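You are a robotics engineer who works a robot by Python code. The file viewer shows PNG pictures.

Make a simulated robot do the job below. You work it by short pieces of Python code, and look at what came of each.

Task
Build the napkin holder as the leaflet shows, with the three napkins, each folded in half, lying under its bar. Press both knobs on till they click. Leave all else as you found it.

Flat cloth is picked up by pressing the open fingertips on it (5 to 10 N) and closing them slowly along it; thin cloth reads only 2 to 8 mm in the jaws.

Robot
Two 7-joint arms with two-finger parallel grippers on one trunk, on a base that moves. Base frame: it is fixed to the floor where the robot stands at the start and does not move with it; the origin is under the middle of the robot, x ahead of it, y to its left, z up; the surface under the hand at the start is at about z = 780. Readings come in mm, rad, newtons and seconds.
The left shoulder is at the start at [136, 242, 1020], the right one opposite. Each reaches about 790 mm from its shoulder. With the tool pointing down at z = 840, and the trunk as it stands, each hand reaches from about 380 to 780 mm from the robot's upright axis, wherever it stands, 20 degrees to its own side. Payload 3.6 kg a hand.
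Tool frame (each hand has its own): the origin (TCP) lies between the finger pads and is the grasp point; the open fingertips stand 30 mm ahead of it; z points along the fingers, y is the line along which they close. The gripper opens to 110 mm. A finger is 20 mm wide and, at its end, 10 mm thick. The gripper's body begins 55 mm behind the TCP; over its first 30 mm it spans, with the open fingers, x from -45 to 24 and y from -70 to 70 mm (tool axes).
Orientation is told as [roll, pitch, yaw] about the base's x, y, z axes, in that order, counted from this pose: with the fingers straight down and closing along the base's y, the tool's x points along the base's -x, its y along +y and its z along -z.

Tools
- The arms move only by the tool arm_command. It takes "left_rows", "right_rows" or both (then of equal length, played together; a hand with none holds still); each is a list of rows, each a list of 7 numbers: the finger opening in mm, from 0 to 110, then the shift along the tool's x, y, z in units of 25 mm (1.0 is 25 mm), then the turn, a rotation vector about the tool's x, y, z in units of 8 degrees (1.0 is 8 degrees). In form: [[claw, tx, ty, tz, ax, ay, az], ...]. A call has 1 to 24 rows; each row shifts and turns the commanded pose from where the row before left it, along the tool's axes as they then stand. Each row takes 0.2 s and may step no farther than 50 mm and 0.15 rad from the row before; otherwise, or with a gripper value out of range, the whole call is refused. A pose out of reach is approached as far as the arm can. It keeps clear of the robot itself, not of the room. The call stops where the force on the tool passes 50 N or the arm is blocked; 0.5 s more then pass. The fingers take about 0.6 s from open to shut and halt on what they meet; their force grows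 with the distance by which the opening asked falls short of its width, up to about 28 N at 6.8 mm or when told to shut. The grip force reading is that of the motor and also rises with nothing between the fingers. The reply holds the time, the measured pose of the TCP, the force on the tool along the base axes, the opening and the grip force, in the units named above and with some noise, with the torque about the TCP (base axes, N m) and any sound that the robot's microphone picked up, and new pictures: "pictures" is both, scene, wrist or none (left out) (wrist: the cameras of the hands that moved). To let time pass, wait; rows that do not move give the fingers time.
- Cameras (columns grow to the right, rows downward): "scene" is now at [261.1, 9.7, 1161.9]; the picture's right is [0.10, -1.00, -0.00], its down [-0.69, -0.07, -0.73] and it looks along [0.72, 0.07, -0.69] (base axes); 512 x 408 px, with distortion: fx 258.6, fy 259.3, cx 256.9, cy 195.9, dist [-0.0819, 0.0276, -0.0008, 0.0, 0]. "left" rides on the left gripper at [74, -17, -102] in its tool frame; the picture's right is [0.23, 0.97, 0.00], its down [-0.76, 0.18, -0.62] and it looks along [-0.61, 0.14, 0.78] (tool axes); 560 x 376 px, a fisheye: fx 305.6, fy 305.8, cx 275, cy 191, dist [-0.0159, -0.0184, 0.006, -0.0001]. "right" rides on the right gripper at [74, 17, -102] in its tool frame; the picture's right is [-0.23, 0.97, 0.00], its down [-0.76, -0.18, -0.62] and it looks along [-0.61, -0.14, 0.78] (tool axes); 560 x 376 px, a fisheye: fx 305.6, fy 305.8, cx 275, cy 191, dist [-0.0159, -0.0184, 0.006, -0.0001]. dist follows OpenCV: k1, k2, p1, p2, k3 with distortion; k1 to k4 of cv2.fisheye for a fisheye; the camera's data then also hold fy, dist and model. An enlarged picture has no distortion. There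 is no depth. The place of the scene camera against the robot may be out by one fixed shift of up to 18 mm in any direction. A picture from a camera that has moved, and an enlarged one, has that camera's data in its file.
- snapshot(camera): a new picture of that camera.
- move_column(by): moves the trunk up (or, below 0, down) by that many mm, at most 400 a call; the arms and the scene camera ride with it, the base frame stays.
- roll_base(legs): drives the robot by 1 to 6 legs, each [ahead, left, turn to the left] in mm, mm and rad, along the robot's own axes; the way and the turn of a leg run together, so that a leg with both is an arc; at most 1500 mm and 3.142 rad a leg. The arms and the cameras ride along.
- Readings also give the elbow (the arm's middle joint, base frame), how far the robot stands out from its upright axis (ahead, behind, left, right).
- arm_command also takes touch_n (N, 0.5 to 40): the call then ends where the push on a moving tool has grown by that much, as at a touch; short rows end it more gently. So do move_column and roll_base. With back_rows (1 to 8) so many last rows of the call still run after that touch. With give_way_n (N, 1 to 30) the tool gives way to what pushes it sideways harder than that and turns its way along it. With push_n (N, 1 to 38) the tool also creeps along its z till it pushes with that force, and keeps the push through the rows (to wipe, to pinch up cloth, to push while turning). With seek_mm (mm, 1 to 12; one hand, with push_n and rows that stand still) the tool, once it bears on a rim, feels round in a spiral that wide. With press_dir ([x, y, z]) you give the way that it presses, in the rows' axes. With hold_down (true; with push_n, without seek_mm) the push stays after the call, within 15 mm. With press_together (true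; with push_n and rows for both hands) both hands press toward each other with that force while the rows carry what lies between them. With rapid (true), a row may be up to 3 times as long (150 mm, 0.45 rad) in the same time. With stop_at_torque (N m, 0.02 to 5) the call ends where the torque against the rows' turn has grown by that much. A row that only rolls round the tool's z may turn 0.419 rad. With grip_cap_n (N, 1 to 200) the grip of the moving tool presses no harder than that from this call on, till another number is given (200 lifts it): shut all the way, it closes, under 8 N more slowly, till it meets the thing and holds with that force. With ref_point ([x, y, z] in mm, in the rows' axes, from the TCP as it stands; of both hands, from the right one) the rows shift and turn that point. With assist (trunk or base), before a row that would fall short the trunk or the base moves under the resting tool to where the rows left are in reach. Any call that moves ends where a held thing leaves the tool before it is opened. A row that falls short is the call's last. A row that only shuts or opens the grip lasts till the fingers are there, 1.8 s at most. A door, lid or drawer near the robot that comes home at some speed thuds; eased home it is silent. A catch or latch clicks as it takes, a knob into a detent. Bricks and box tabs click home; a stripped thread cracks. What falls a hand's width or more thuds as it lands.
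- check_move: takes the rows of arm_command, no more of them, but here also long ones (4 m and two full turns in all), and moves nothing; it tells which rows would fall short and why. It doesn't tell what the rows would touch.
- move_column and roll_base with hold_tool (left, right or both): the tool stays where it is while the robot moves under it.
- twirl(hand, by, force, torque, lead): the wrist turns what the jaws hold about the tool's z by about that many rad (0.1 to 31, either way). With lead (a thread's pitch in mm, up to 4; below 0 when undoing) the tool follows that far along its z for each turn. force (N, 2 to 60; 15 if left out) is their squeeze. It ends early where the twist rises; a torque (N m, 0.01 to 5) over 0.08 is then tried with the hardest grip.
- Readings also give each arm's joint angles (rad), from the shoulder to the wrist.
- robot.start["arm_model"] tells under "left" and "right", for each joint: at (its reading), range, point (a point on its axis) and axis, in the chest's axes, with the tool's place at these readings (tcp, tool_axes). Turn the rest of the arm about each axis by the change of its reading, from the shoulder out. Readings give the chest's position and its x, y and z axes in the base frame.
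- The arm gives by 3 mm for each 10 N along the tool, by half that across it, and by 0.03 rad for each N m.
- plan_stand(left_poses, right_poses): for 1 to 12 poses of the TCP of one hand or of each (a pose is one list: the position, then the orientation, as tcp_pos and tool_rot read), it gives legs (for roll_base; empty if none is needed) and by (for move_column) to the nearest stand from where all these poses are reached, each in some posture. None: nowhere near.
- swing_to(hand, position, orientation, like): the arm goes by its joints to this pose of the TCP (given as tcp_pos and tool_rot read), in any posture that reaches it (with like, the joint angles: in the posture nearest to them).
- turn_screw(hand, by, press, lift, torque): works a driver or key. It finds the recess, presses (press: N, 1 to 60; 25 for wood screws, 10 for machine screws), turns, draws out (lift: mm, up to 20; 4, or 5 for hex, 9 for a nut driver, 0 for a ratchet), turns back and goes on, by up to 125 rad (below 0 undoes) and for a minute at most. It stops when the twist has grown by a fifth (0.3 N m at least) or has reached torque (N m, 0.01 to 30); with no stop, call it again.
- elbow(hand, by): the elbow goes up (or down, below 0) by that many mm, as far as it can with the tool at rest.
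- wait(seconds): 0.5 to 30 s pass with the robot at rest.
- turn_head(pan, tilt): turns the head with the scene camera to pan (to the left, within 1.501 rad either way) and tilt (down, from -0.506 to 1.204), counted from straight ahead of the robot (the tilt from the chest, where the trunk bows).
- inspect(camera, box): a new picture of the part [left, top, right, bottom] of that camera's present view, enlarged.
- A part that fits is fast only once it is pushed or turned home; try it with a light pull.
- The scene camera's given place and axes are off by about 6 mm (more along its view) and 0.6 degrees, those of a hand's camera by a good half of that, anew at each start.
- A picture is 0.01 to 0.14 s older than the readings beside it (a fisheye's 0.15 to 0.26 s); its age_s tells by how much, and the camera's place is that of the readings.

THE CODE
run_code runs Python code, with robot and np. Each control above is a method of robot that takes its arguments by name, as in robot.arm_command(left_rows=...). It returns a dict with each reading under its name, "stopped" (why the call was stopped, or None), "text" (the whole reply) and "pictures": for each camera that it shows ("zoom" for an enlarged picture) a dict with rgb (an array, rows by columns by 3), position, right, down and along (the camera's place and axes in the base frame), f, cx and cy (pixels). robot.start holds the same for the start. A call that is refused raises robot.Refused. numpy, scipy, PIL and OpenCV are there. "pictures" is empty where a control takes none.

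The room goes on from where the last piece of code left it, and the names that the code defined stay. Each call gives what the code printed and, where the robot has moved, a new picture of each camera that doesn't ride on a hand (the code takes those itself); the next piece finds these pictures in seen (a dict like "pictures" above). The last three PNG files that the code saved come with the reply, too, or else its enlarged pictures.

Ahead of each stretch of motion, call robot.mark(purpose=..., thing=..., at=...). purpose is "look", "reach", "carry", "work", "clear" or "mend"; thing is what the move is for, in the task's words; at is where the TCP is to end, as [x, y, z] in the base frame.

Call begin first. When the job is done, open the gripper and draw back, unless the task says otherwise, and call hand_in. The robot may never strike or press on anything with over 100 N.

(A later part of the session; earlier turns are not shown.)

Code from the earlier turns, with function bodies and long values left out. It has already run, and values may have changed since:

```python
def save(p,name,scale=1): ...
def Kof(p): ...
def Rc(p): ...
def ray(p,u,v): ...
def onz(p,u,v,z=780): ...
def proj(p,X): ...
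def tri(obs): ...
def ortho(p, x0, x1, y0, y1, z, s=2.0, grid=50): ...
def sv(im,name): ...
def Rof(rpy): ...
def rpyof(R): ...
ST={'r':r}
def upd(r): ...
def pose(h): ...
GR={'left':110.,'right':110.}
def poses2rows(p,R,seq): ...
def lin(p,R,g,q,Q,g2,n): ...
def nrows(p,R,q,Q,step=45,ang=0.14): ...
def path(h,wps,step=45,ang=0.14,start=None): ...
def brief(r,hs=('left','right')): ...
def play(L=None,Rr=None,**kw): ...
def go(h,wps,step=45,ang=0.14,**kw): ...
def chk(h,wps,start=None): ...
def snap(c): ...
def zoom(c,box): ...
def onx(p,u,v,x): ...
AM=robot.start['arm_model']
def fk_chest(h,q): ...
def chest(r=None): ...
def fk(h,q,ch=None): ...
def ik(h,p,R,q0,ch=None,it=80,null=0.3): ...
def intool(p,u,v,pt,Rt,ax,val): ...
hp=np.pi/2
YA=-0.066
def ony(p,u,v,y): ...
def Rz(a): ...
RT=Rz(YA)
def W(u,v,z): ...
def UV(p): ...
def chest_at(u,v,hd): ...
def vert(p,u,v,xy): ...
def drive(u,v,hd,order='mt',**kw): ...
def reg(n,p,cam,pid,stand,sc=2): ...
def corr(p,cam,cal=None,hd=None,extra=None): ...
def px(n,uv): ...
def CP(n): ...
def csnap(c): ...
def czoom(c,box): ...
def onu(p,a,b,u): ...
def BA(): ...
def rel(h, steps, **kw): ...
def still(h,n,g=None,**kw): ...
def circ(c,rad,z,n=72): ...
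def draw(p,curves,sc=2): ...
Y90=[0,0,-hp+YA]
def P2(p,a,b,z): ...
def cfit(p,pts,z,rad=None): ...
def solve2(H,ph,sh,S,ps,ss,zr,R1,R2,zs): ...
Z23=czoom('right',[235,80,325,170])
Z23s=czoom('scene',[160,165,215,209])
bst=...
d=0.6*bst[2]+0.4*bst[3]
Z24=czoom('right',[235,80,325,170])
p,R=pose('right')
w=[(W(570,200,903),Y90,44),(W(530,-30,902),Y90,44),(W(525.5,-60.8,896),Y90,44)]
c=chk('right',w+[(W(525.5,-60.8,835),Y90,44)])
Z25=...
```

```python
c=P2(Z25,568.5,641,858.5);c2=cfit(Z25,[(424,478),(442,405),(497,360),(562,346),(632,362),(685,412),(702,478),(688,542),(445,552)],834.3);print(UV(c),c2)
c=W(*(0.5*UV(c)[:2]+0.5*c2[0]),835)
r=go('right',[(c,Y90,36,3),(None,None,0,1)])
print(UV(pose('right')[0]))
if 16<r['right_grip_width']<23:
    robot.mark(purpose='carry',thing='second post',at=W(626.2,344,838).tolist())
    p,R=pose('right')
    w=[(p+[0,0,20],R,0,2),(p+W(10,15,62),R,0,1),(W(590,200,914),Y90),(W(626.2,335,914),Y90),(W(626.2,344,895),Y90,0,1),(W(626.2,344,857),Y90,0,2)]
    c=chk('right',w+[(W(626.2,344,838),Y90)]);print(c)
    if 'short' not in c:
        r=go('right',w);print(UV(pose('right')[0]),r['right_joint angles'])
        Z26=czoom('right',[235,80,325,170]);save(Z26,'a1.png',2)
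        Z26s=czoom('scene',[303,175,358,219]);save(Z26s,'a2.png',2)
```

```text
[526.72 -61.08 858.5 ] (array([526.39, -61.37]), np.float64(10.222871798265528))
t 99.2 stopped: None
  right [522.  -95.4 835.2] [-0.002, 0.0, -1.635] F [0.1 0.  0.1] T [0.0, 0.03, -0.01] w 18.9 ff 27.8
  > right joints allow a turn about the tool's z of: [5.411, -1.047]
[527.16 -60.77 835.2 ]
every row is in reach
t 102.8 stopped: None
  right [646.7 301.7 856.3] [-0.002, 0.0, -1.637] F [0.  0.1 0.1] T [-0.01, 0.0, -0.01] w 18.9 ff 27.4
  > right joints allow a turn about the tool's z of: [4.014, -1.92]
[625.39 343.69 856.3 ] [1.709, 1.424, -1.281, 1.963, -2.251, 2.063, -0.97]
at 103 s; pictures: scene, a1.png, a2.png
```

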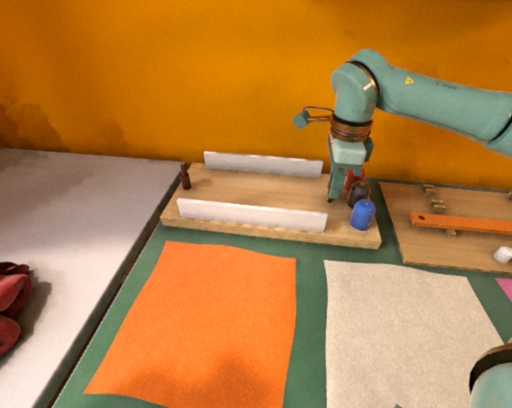

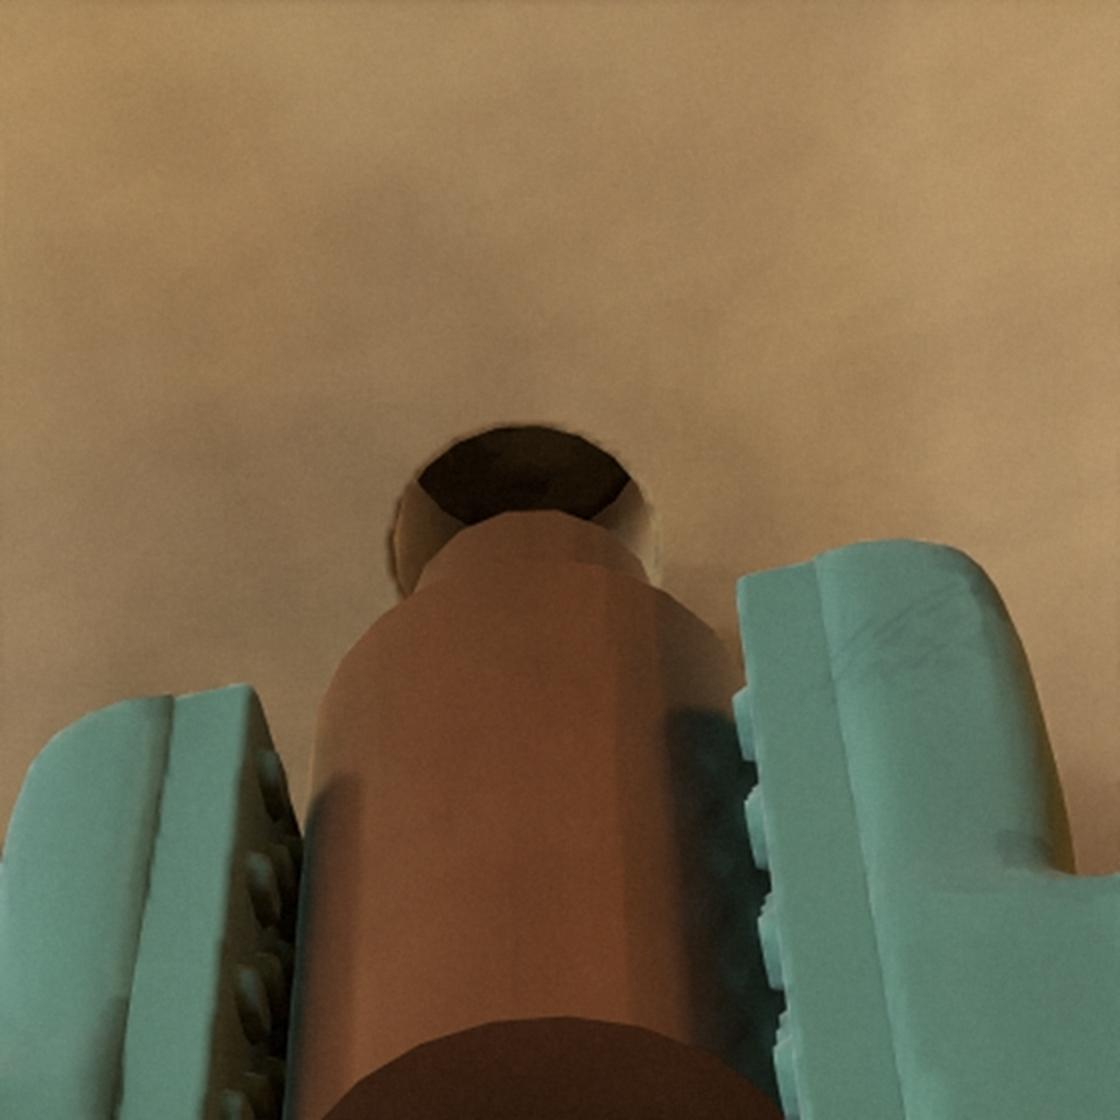

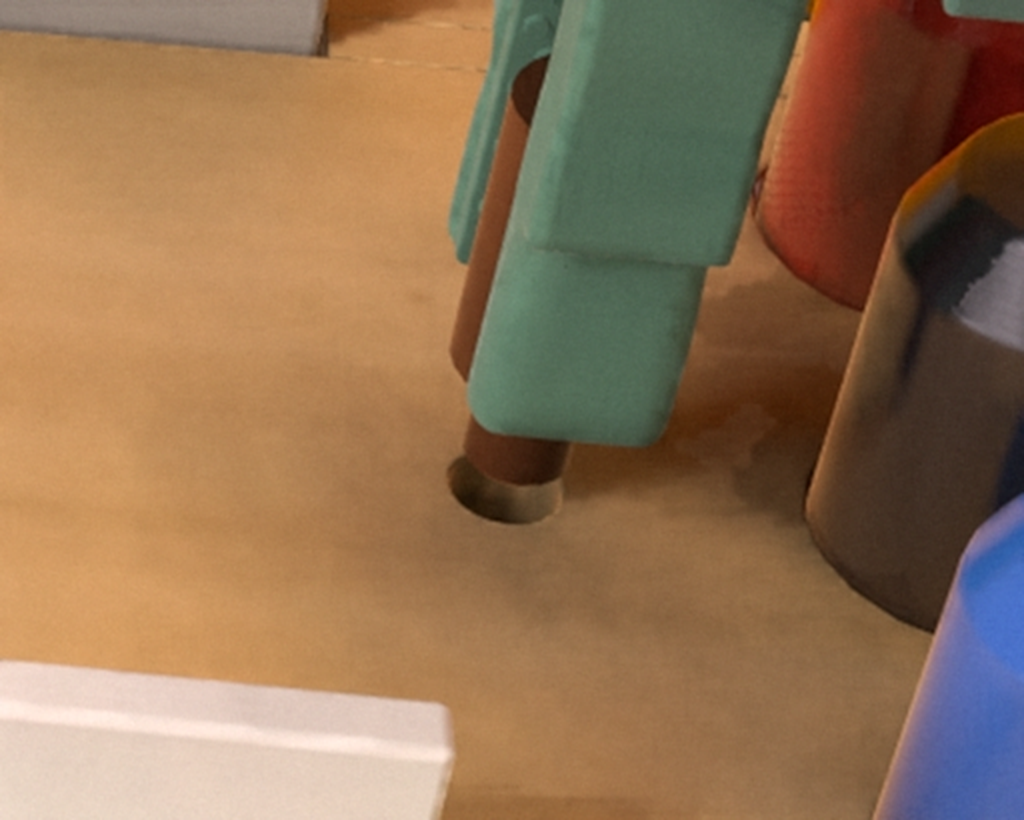

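```python
bst=solve2(Z26,[(400,598),(390,550),(398,503),(420,467),(455,440),(500,425),(548,426),(590,440),(628,470),(652,510),(660,555)],[(415,592),(428,562),(462,528),(510,511),(557,510),(597,523),(632,552)],
 Z26s,[(446,478),(455,499),(480,516),(510,523),(540,520),(560,505),(562,485),(452,462)],[(463,450),(472,468),(497,482),(525,486),(550,482),(566,470)],801.3,6.5,5.85,np.arange(802,809,.1))
d=0.6*bst[2]+0.4*bst[3]
r=rel('right',[(d[0],d[1],-2.5,0,None,1),(0,0,-5,0,None,3),(0,0,-13,0,None,4)],touch_n=6)
save(czoom('scene',[303,175,358,219]),'a2.png',1)
```

```text
target (array([625.6 , 345.32]), np.float64(6.485783360907765)) (array([625.56, 348.05]), np.float64(6.6221932025567805)) err,z,hand,scene (np.float64(1.134470534982998), np.float64(806.400000000001), array([-0.15,  1.33]), array([0.02, 0.21]))
t 104.5 stopped: stopped in row 6 (right hand): the force on the tool changed by as much as was asked; the commanded pose now lies on the row's line, as far along as the tool got
  right [646.8 302.6 850.6] [-0.002, -0.002, -1.637] F [-0.7 -2.  -0.4] T [-0.13, 0.07, -0.02] w 18.9 ff 27.9
  > right joints allow a turn about the tool's z of: [4.014, -2.094]
  > stopped in row 6 (right hand): the force on the tool changed by as much as was asked; the commanded pose now lies on the row's line, as far along as the tool got
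  uv [625.43 344.6  850.6 ]
at 104 s; pictures: scene, a2.png
```

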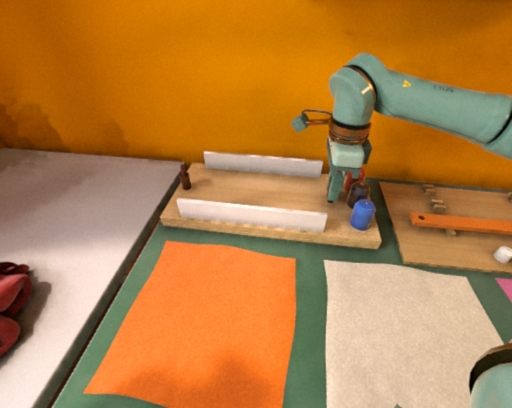

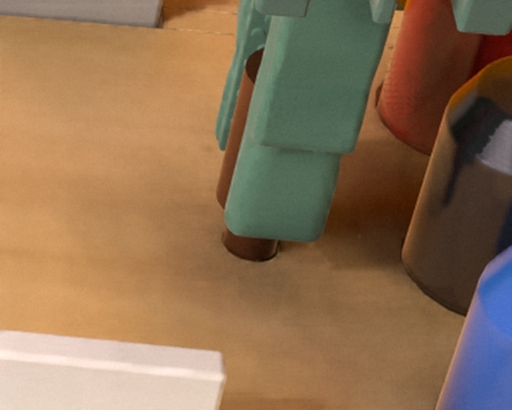

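```python
Z27=czoom('right',[235,80,325,170]);save(Z27,'a1.png',2)
Z27s=czoom('scene',[310,185,350,217]);save(Z27s,'a2.png',2)
```

```text
at 104 s; pictures: a1.png, a2.png
```

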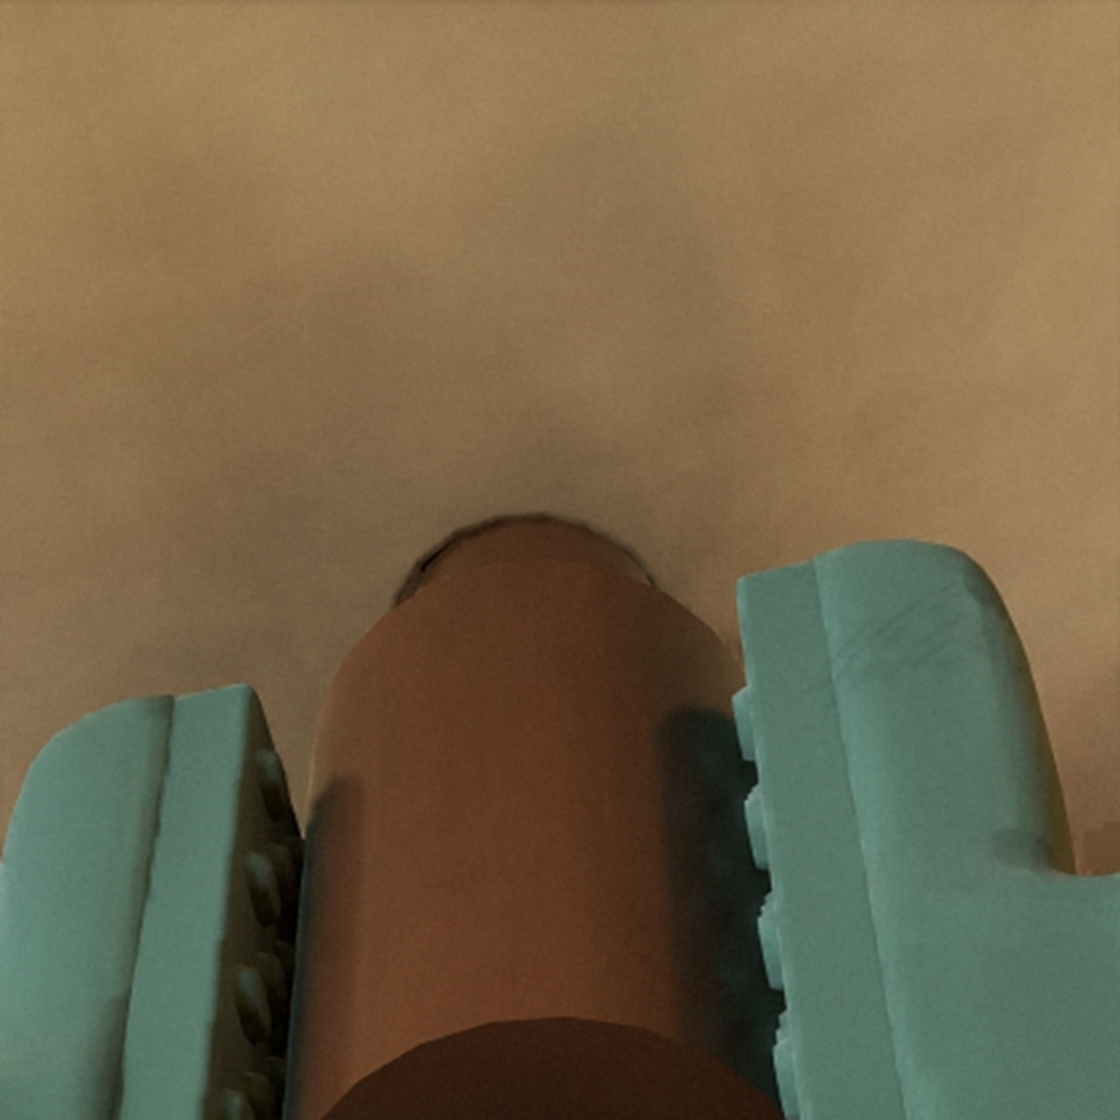

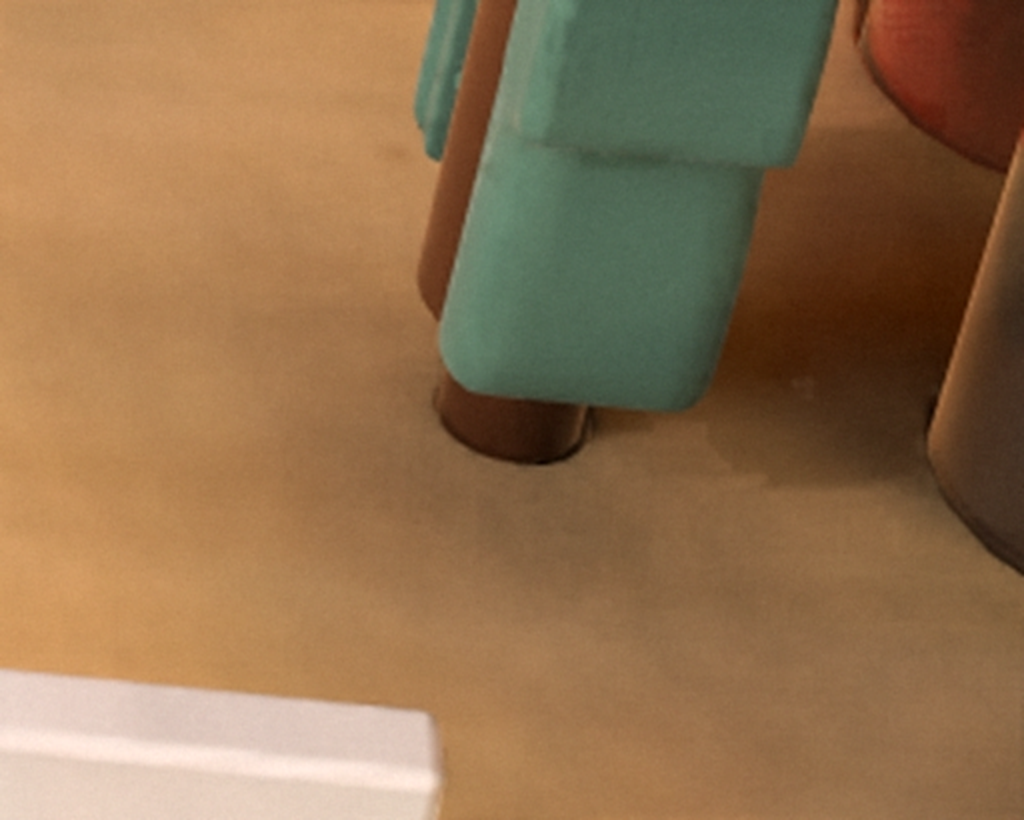

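```python
r=rel('right',[(-0.3,-0.8,-1,0,None,1),(0,0,-13.5,0,None,4)],touch_n=8)
if pose('right')[0][2]<841:
    robot.mark(purpose='work',thing='second post',at=W(625.3,344,836).tolist())
    r=still('right',4,push_n=18)
save(czoom('scene',[303,175,358,219]),'a2.png',1)
```

```text
t 105.8 stopped: None
  right [646.7 302.3 837.5] [0.0, 0.002, -1.635] F [0.1 0.8 2. ] T [0.01, -0.04, -0.01] w 18.9 ff 28.5
  > right joints allow a turn about the tool's z of: [4.014, -2.094]
  uv [625.35 344.29 837.5 ]
t 106.8 stopped: None
  right [646.6 302.3 837.5] [0.003, 0.002, -1.637] F [ 2.7 -2.1 18.9] T [-0.11, 0.08, 0.01] w 18.9 ff 28.2
  > left_mean force: [-0.16, 0.16, -0.41]
  > right_mean force: [2.29, -1.36, 14.8]
  > right joints allow a turn about the tool's z of: [4.014, -2.094]
  uv [625.25 344.29 837.5 ]
at 107 s; pictures: scene, a2.png
```

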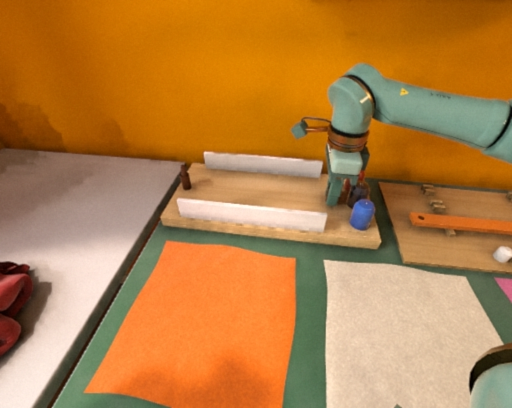

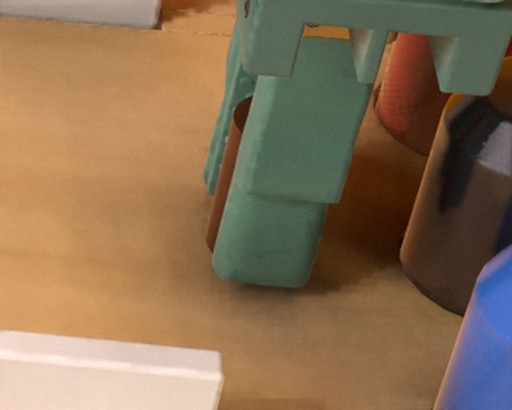

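```python
ch=chest_at(-5,505,0)
rgL=np.array(AM['left']['range'])
for h,sg,yaws in (('left',1,(hp,-hp)),('right',-1,(-hp,hp))):
    for yi,yw in enumerate(yaws):
        q=np.array([2.3,0.6,-1.2,2.2,-1.8,2.2,[-0.6,2.5][yi]])
        for u,dv,z in [(362,0,808),(362,40,808),(362,-40,808),(362,0,945),(362,40,945),(362,-40,945),(520,0,930),(690,0,835),(690,0,900)]:
            qq,e,ea,pts=ik(h,W(u,505+sg*100+dv,z),Rof([0,0,yw+YA]),q,ch)
            print(h,round(yw,2),(u,dv,z),qq,round(e,1),round(ea,2),UV(pts[3]).round(0))
```

```text
left 1.57 (362, 0, 808) [ 2.02  0.56 -1.77  2.41 -2.12  1.68 -0.23] 0.0 0.0 [ 412.  886. 1047.]
left 1.57 (362, 40, 808) [ 1.99  0.73 -1.76  2.48 -2.16  1.73 -0.35] 0.0 0.0 [ 385.  931. 1038.]
left 1.57 (362, -40, 808) [ 2.03  0.4  -1.78  2.32 -2.08  1.65 -0.15] 0.0 0.0 [ 429.  841. 1054.]
left 1.57 (362, 0, 945) [ 2.25  0.58 -1.46  2.33 -1.78  1.93 -0.43] 0.0 0.0 [ 392.  892. 1119.]
left 1.57 (362, 40, 945) [ 2.25  0.74 -1.45  2.39 -1.79  1.98 -0.54] 0.0 0.0 [ 368.  933. 1109.]
left 1.57 (362, -40, 945) [ 2.26  0.44 -1.47  2.24 -1.77  1.89 -0.35] 0.0 0.0 [ 408.  851. 1127.]
left 1.57 (520, 0, 930) [ 2.23  0.51 -1.67  1.78 -1.89  1.91 -0.93] 0.0 0.0 [ 405.  871. 1111.]
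left 1.57 (690, 0, 835) [ 1.99  0.14 -1.78  0.81 -1.93  1.8  -1.47] 0.0 0.0 [ 445.  758. 1043.]
left 1.57 (690, 0, 900) [ 2.11  0.11 -1.79  0.76 -1.91  1.93 -1.57] 0.0 0.0 [ 441.  752. 1078.]
left -1.57 (362, 0, 808) [ 1.76  0.58 -1.53  2.41 -2.34  2.    2.74] 0.0 0.0 [408. 890. 984.]
left -1.57 (362, 40, 808) [ 1.77  0.74 -1.54  2.48 -2.32  1.97  2.66] 0.0 0.0 [382. 934. 989.]
left -1.57 (362, -40, 808) [ 1.76  0.42 -1.53  2.32 -2.35  2.02  2.8 ] 0.0 0.0 [427. 847. 980.]
left -1.57 (362, 0, 945) [ 2.16  0.57 -1.36  2.33 -1.87  2.05  2.68] 0.0 0.0 [ 401.  889. 1096.]
left -1.57 (362, 40, 945) [ 2.17  0.73 -1.37  2.39 -1.85  2.06  2.58] 0.0 0.0 [ 375.  931. 1093.]
left -1.57 (362, -40, 945) [ 2.14  0.42 -1.36  2.24 -1.89  2.05  2.75] 0.0 0.0 [ 419.  846. 1097.]
left -1.57 (520, 0, 930) [ 2.2   0.51 -1.63  1.78 -1.93  1.95  2.2 ] 0.0 0.0 [ 408.  871. 1104.]
left -1.57 (690, 0, 835) [ 1.99  0.14 -1.77  0.81 -1.94  1.8   1.66] 0.0 0.0 [ 445.  758. 1042.]
left -1.57 (690, 0, 900) [ 2.1   0.11 -1.78  0.76 -1.92  1.94  1.57] 0.0 0.0 [ 441.  752. 1077.]
right -1.57 (362, 0, 808) [ 2.02  0.54 -1.77  2.4  -2.12  1.68 -0.24] 0.0 0.0 [ 410.  124. 1048.]
right -1.57 (362, 40, 808) [ 2.04  0.39 -1.78  2.31 -2.08  1.64 -0.16] 0.0 0.0 [ 427.  169. 1054.]
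right -1.57 (362, -40, 808) [ 2.    0.71 -1.76  2.47 -2.16  1.72 -0.35] 0.0 0.0 [ 384.   79. 1039.]
right -1.57 (362, 0, 945) [ 2.25  0.57 -1.46  2.31 -1.78  1.93 -0.44] 0.0 0.0 [ 390.  117. 1119.]
right -1.57 (362, 40, 945) [ 2.26  0.42 -1.48  2.23 -1.77  1.89 -0.36] 0.0 0.0 [ 406.  159. 1127.]
right -1.57 (362, -40, 945) [ 2.25  0.72 -1.45  2.38 -1.79  1.98 -0.54] 0.0 0.0 [ 366.   77. 1110.]
right -1.57 (520, 0, 930) [ 2.23  0.49 -1.67  1.76 -1.89  1.91 -0.93] 0.0 0.0 [ 404.  140. 1112.]
right -1.57 (690, 0, 835) [ 1.99  0.11 -1.78  0.77 -1.93  1.8  -1.49] 0.0 0.0 [ 443.  255. 1042.]
right -1.57 (690, 0, 900) [ 2.1   0.09 -1.79  0.72 -1.91  1.94 -1.59] 0.0 0.0 [ 439.  262. 1077.]
right 1.57 (362, 0, 808) [ 1.77  0.56 -1.54  2.4  -2.33  1.99  2.74] 0.0 0.0 [407. 119. 984.]
right 1.57 (362, 40, 808) [ 1.77  0.41 -1.54  2.31 -2.34  2.01  2.79] 0.0 0.0 [425. 163. 981.]
right 1.57 (362, -40, 808) [ 1.78  0.73 -1.54  2.47 -2.32  1.96  2.66] 0.0 0.0 [380.  76. 990.]
right 1.57 (362, 0, 945) [ 2.16  0.56 -1.37  2.32 -1.87  2.05  2.68] 0.0 0.0 [ 399.  120. 1097.]
right 1.57 (362, 40, 945) [ 2.15  0.41 -1.37  2.23 -1.89  2.04  2.74] 0.0 0.0 [ 417.  163. 1098.]
right 1.57 (362, -40, 945) [ 2.17  0.71 -1.38  2.38 -1.85  2.06  2.58] 0.0 0.0 [ 373.   79. 1094.]
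right 1.57 (520, 0, 930) [ 2.2   0.49 -1.63  1.76 -1.93  1.95  2.2 ] 0.0 0.0 [ 406.  139. 1104.]
right 1.57 (690, 0, 835) [ 1.98  0.11 -1.77  0.78 -1.94  1.81  1.65] 0.0 0.0 [ 443.  255. 1041.]
right 1.57 (690, 0, 900) [ 2.1   0.09 -1.78  0.73 -1.93  1.94  1.55] 0.0 0.0 [ 439.  262. 1076.]
at 107 s; pictures: none, as the robot has not moved
```

```python
def RB(x,y,z):
    rx,ry,rh=ST['r']['robot x, y, heading']; return Rz(rh)@np.array([x,y,z],float)+[rx,ry,0]
def YB(a): return [0,0,ST['r']['robot x, y, heading'][2]+a]
robot.mark(purpose='clear',thing='second post',at=W(625,344,900).tolist())
p,R=pose('right')
r=go('right',[(p+[0,0,6],R,0,1),(p+[0,0,8],R,38,2),(p+[0,0,72],R,38,2)])
wR=[(RB(400,-130,905),YB(-hp),38,23)]
wL=[(RB(420,200,950),YB(np.pi-0.03),38,11),(RB(400,130,905),YB(-hp),38,12)]
sL,sR=path('left',wL),path('right',wR)
c=robot.check_move(left_rows=poses2rows(*pose('left'),sL),right_rows=poses2rows(*pose('right'),sR))['text'];print(c)
if 'short' not in c:
    robot.mark(purpose='reach',thing='white napkin',at=W(362,343,808).tolist())
    r=play(sL,sR);print(r['left_joint angles'],r['right_joint angles'])
    r=drive(-15,255,0,order='tm')
    r=upd(robot.turn_head(pan=0.0,tilt=0.95))
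    S30=corr(r['pictures']['scene'],'s');save(S30,'a1.png',2)
    L30=csnap('left');R30=csnap('right');save(L30,'a2.png',2);save(R30,'a3.png',2)
```

```text
t 108.3 stopped: None
  right [646.2 302.5 902.9] [0.0, 0.001, -1.637] F [ 0.1  0.1 -0.2] T [-0.02, 0.01, -0.02] w 37.8 ff 0.0
  > right joints allow a turn about the tool's z of: [4.363, -1.92]
every row is in reach
t 113.3 stopped: None
  left [240.9 685.5 904.2] [-0.002, 0.0, -0.878] F [-0.5  0.3 -0.2] T [-0.03, -0.06, -0.01] w 40.0 ff 0.1
  right [407.1 484.  905.6] [-0.002, 0.0, -0.876] F [0.2 0.  0.1] T [-0.01, 0.03, -0.03] w 37.8 ff 0.1
  > left joints allow a turn about the tool's z of: [5.585, -0.873]
  > right joints allow a turn about the tool's z of: [4.014, -2.443]
[1.906, 0.665, -1.297, 2.302, -2.164, 2.217, 2.442] [1.847, 0.654, -1.229, 2.306, -2.238, 2.309, -0.754]
t 116.8 stopped: None
  left [410.6 355.1 904.3] [-0.002, 0.0, -1.651] F [0.  0.3 0.1] T [-0.04, 0.01, -0.02] w 40.0 ff 0.1
  right [389.9  94.8 904.9] [-0.001, 0.0, -1.646] F [0.1 0.1 0.2] T [0.0, 0.01, -0.02] w 37.8 ff 0.1
robot uv [-16.11 254.39   0.  ] -0.007999999999999993
at 118 s; pictures: scene, a1.png, a2.png, a3.png
```

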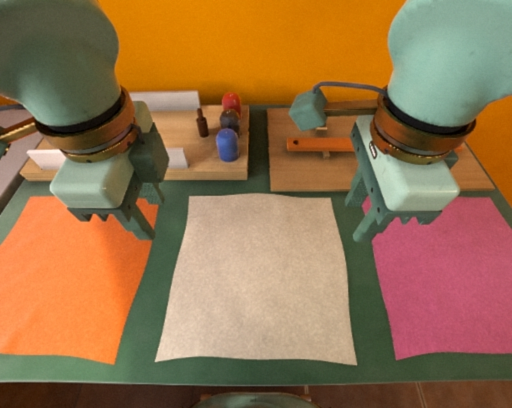

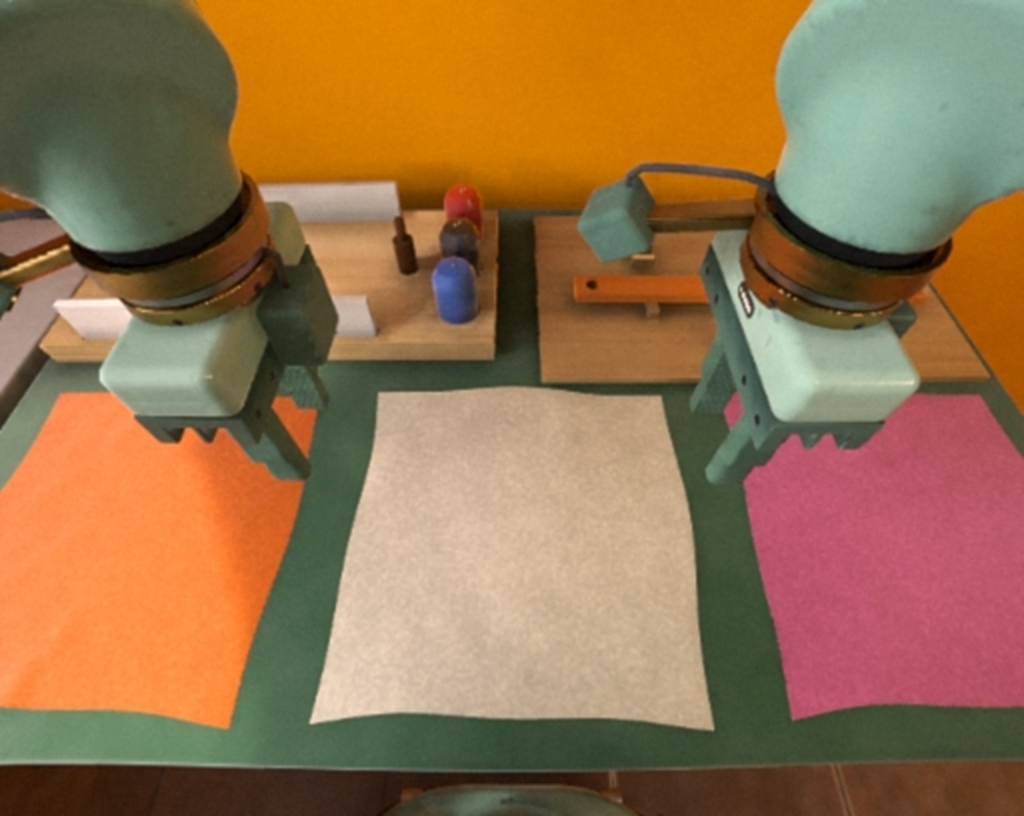

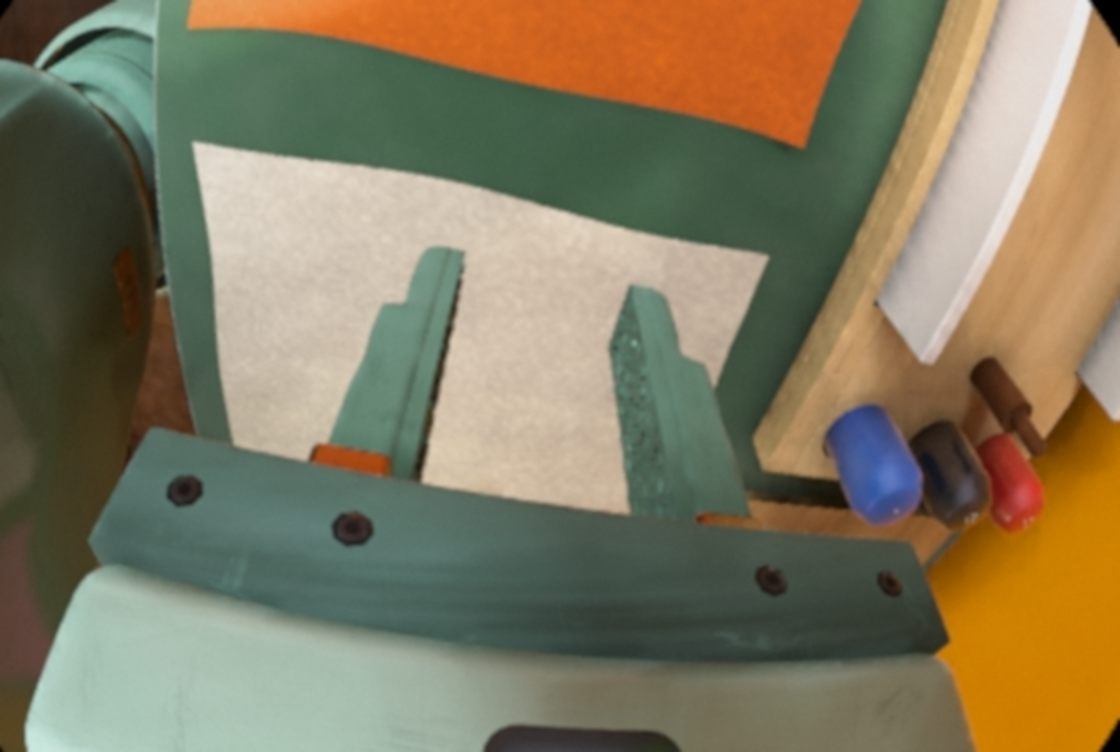

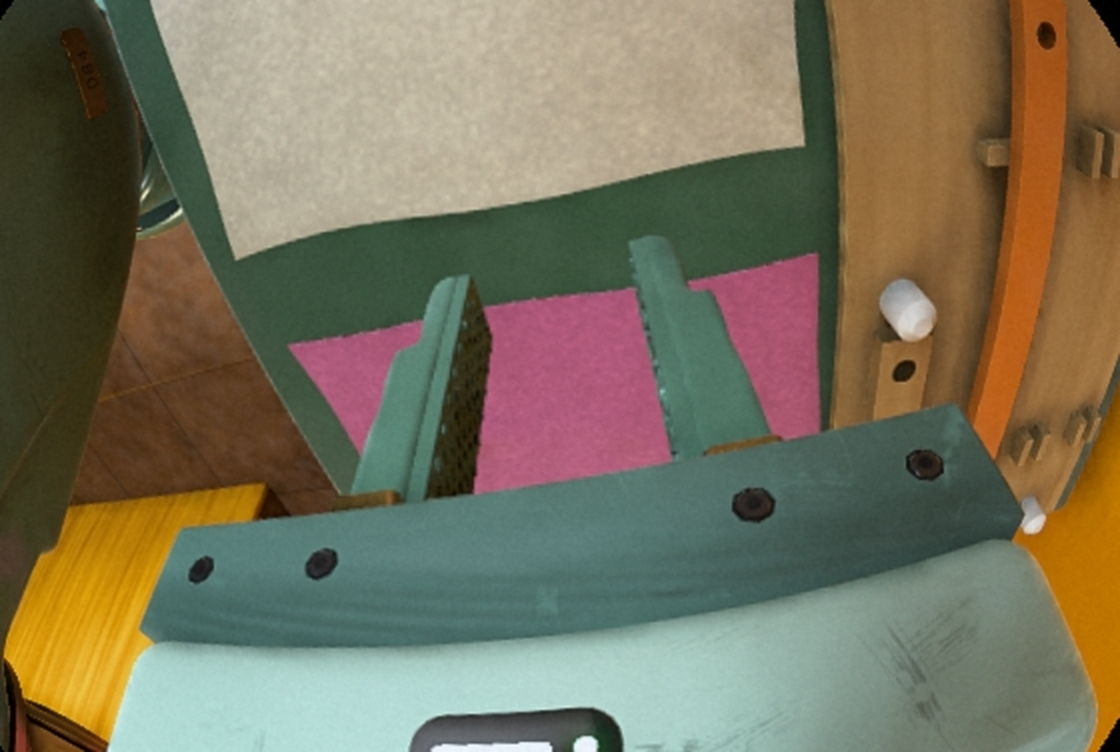

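```python
ZT=777.6
print('L',[UV(P2(L30,a,b,ZT)) for a,b in [(192,141),(769,254)]])
print('R',[UV(P2(R30,a,b,ZT)) for a,b in [(236,260),(805,146)]])
print('S',[UV(P2(S30,a,b,ZT)) for a,b in [(310,724),(379,392),(714,730),(662,396)]])
def ouv(p,u0,u1,v0,v1,z,s=2.0,grid=50):
    q=dict(p)
    for k in ('position','right','down','along'): q[k]=RT.T@np.array(p[k],float)
    return ortho(q,u0,u1,v0,v1,z,s,grid)
sv(ouv(S30,200,540,60,430,ZT,3,20),'a1.png')
print(UV(pose('left')[0]),UV(pose('right')[0]))
```

```text
L [array([233.33, 377.12, 777.6 ]), array([486.55, 369.93, 777.6 ])]
R [array([233.2, 121.5, 777.6]), array([485.1 , 112.32, 777.6 ])]
S [array([234.26, 374.69, 777.6 ]), array([486.76, 365.39, 777.6 ]), array([228.43, 126.14, 777.6 ]), array([479.66, 116.12, 777.6 ])]
[386.3  381.21 904.4 ] [382.81 120.11 904.9 ]
at 118 s; pictures: a1.png
```

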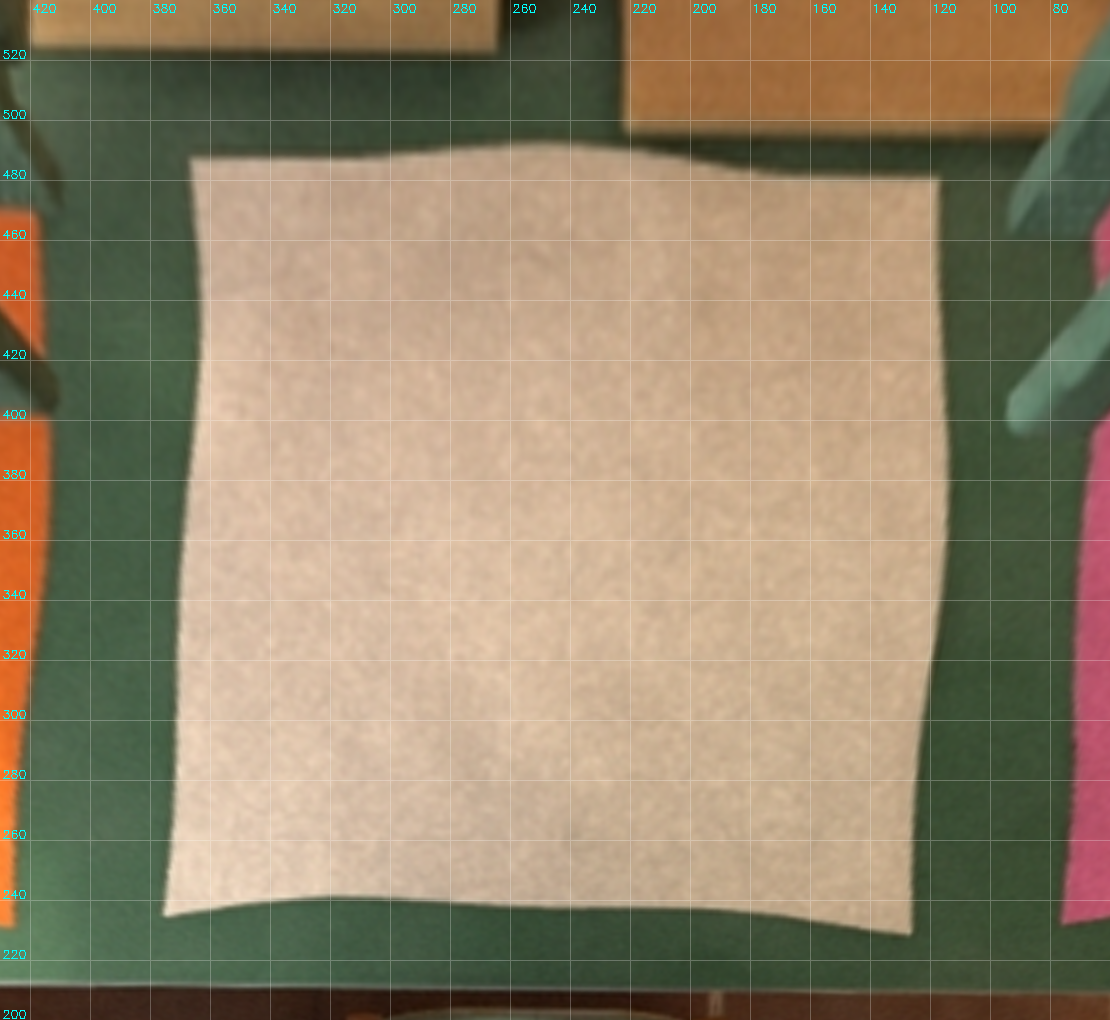

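```python
def both(wL,wR,check=True,**kw):
    sL,sR=path('left',wL),path('right',wR)
    if check:
        n=max(len(sL),len(sR));a=sL+[sL[-1]]*(n-len(sL));b=sR+[sR[-1]]*(n-len(sR))
        if n<=24:
            c=robot.check_move(left_rows=poses2rows(*pose('left'),a),right_rows=poses2rows(*pose('right'),b))['text']
            if 'short' in c: print(c); return None
    r=play(sL,sR,**kw);print('  uv',UV(pose('left')[0]),UV(pose('right')[0]));return r
def still2(gs,**kw):
    rows=[[g,0,0,0,0,0,0] for g in gs];GR['left']=GR['right']=gs[-1]
    r=upd(robot.arm_command(left_rows=rows,right_rows=rows,**kw));brief(r);print('  uv',UV(pose('left')[0]),UV(pose('right')[0]));return r
Yn=[0,0,-hp+YA-0.02]
r=both([(W(362,346,835),Yn,40,3),(W(362,346,813),Yn,40,2)],[(W(360.5,136,835),Yn,40,3),(W(360.5,136,813),Yn,40,2)])
if r:
    robot.mark(purpose='work',thing='white napkin',at=W(362,346,808).tolist())
    r=still2([40]*4,push_n=7)
    save(csnap('left'),'a1.png',2);save(csnap('right'),'a2.png',2)
```

```text
t 119.8 stopped: None
  left [383.4 320.8 813.1] [0.004, 0.0, -1.66] F [-0.2  0.2 -0.5] T [-0.02, -0.02, -0.01] w 40.0 ff 0.0
  right [367.9 112.1 813. ] [-0.004, -0.002, -1.653] F [0.  0.1 0.2] T [0.0, 0.0, -0.01] w 40.8 ff 0.0
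  > left joints allow a turn about the tool's z of: [5.934, -0.698]
  > right joints allow a turn about the tool's z of: [3.84, -2.793]
  uv [361.41 345.39 813.1 ] [359.71 136.12 813.  ]
t 120.9 stopped: None
  left [384.  320.9 811.8] [0.0, 0.0, -1.656] F [1.5 0.1 7.1] T [0.06, -0.01, -0.03] w 40.0 ff 0.1
  right [368.3 112.  808.5] [-0.002, -0.003, -1.653] F [-0.1  0.3  7.7] T [-0.04, 0.07, -0.02] w 38.9 ff 2.5
  > left_mean force: [1.17, 0.24, 5.53]
  > right_mean force: [-0.01, 0.09, 3.2]
  > left joints allow a turn about the tool's z of: [5.934, -0.698]
  > right joints allow a turn about the tool's z of: [3.84, -2.793]
  uv [362.   345.53 811.8 ] [360.11 136.05 808.5 ]
at 121 s; pictures: scene, a1.png, a2.png
```

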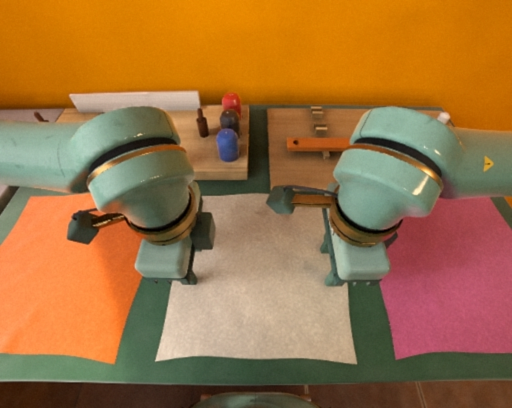

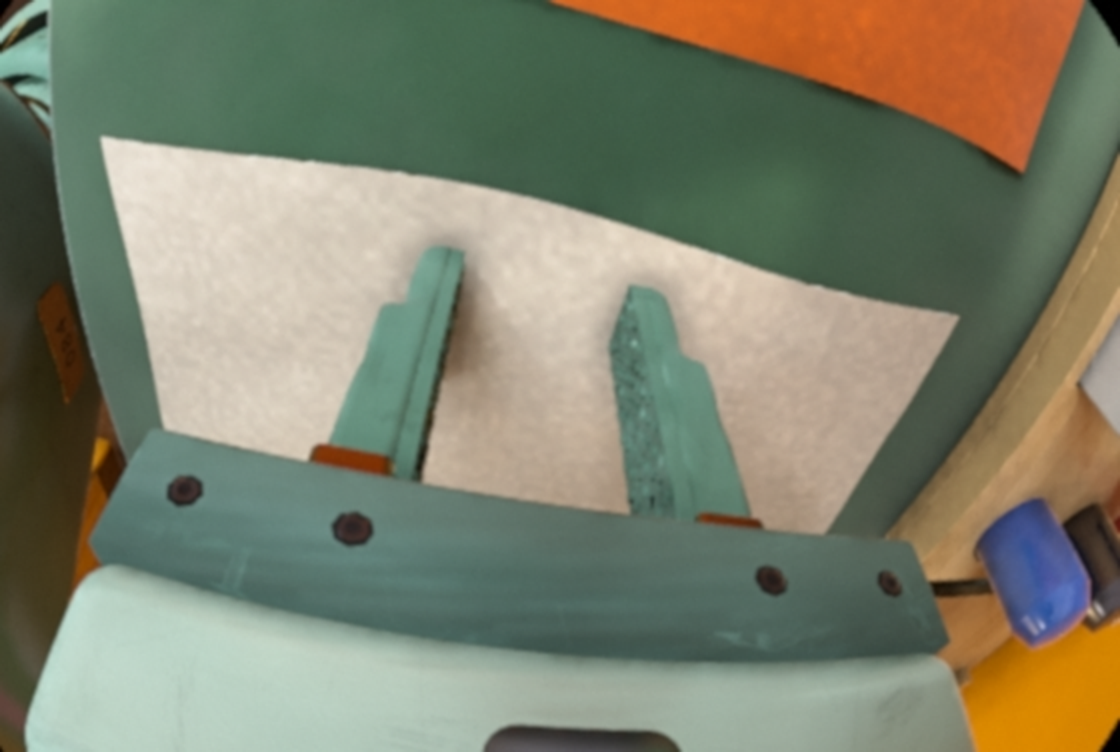

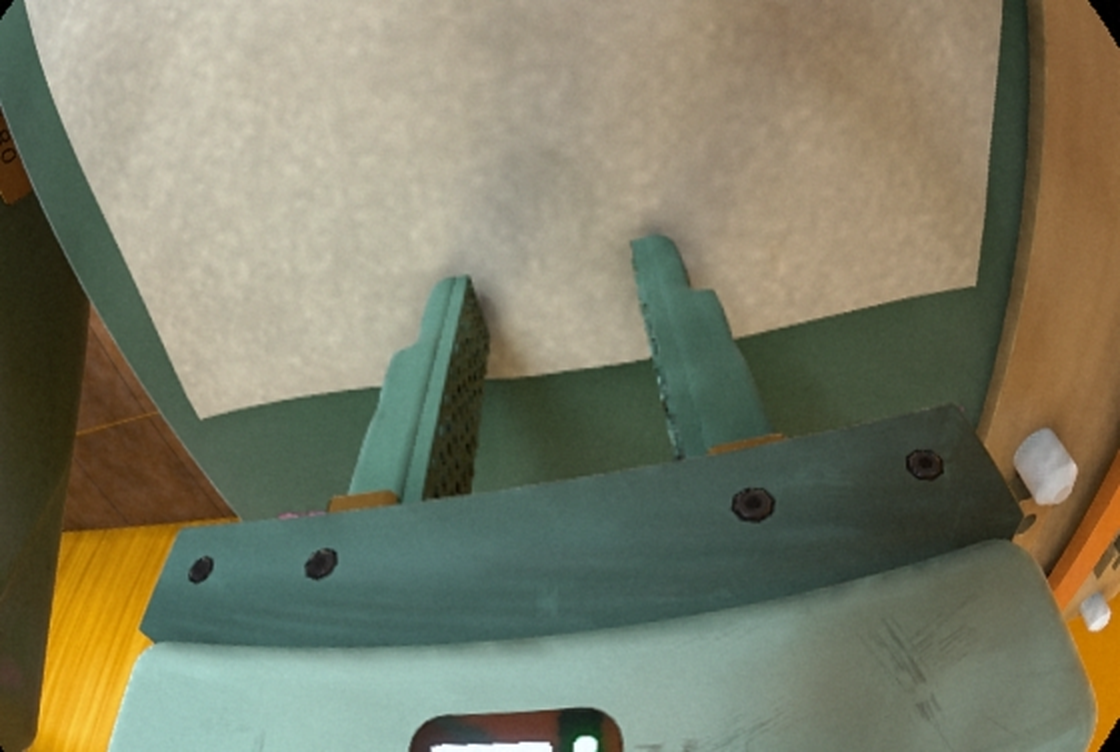

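```python
Lc,Rc_=csnap('left'),csnap('right')
print([intool(Lc,a/2,b/2,*pose('left'),2,30) for a,b in [(101,137),(959,316)]],[intool(Rc_,a/2,b/2,*pose('right'),2,30) for a,b in [(201,419),(976,286)]])
r=still2([35,31,27,23,19,15,11,7,3,0,0],push_n=7)
save(csnap('left'),'a1.png',2);save(csnap('right'),'a2.png',2);save(czoom('scene',[130,170,390,378]),'a3.png',2)
```

```text
[array([  29.26, -125.73,   30.  ]), array([ 27.15, 121.48,  30.  ])] [array([ -16.24, -124.52,   30.  ]), array([-20.84, 123.92,  30.  ])]
t 125.3 stopped: None
  left [383.6 320.6 811.8] [0.005, 0.002, -1.651] F [ 0.8 -0.4  5.7] T [-0.05, -0.06, 0.01] w 1.9 ff 27.9
  right [368.1 112.4 808.6] [0.002, -0.002, -1.658] F [-1.2  0.3  7.6] T [-0.07, 0.07, 0.01] w 1.9 ff 27.2
  > left_mean force: [-0.61, 0.06, 6.85]
  > right_mean force: [-0.41, 0.57, 6.89]
  > left joints allow a turn about the tool's z of: [5.934, -0.698]
  > right joints allow a turn about the tool's z of: [3.84, -2.793]
  uv [361.62 345.2  811.8 ] [359.89 136.43 808.6 ]
at 125 s; pictures: scene, a1.png, a2.png, a3.png
```

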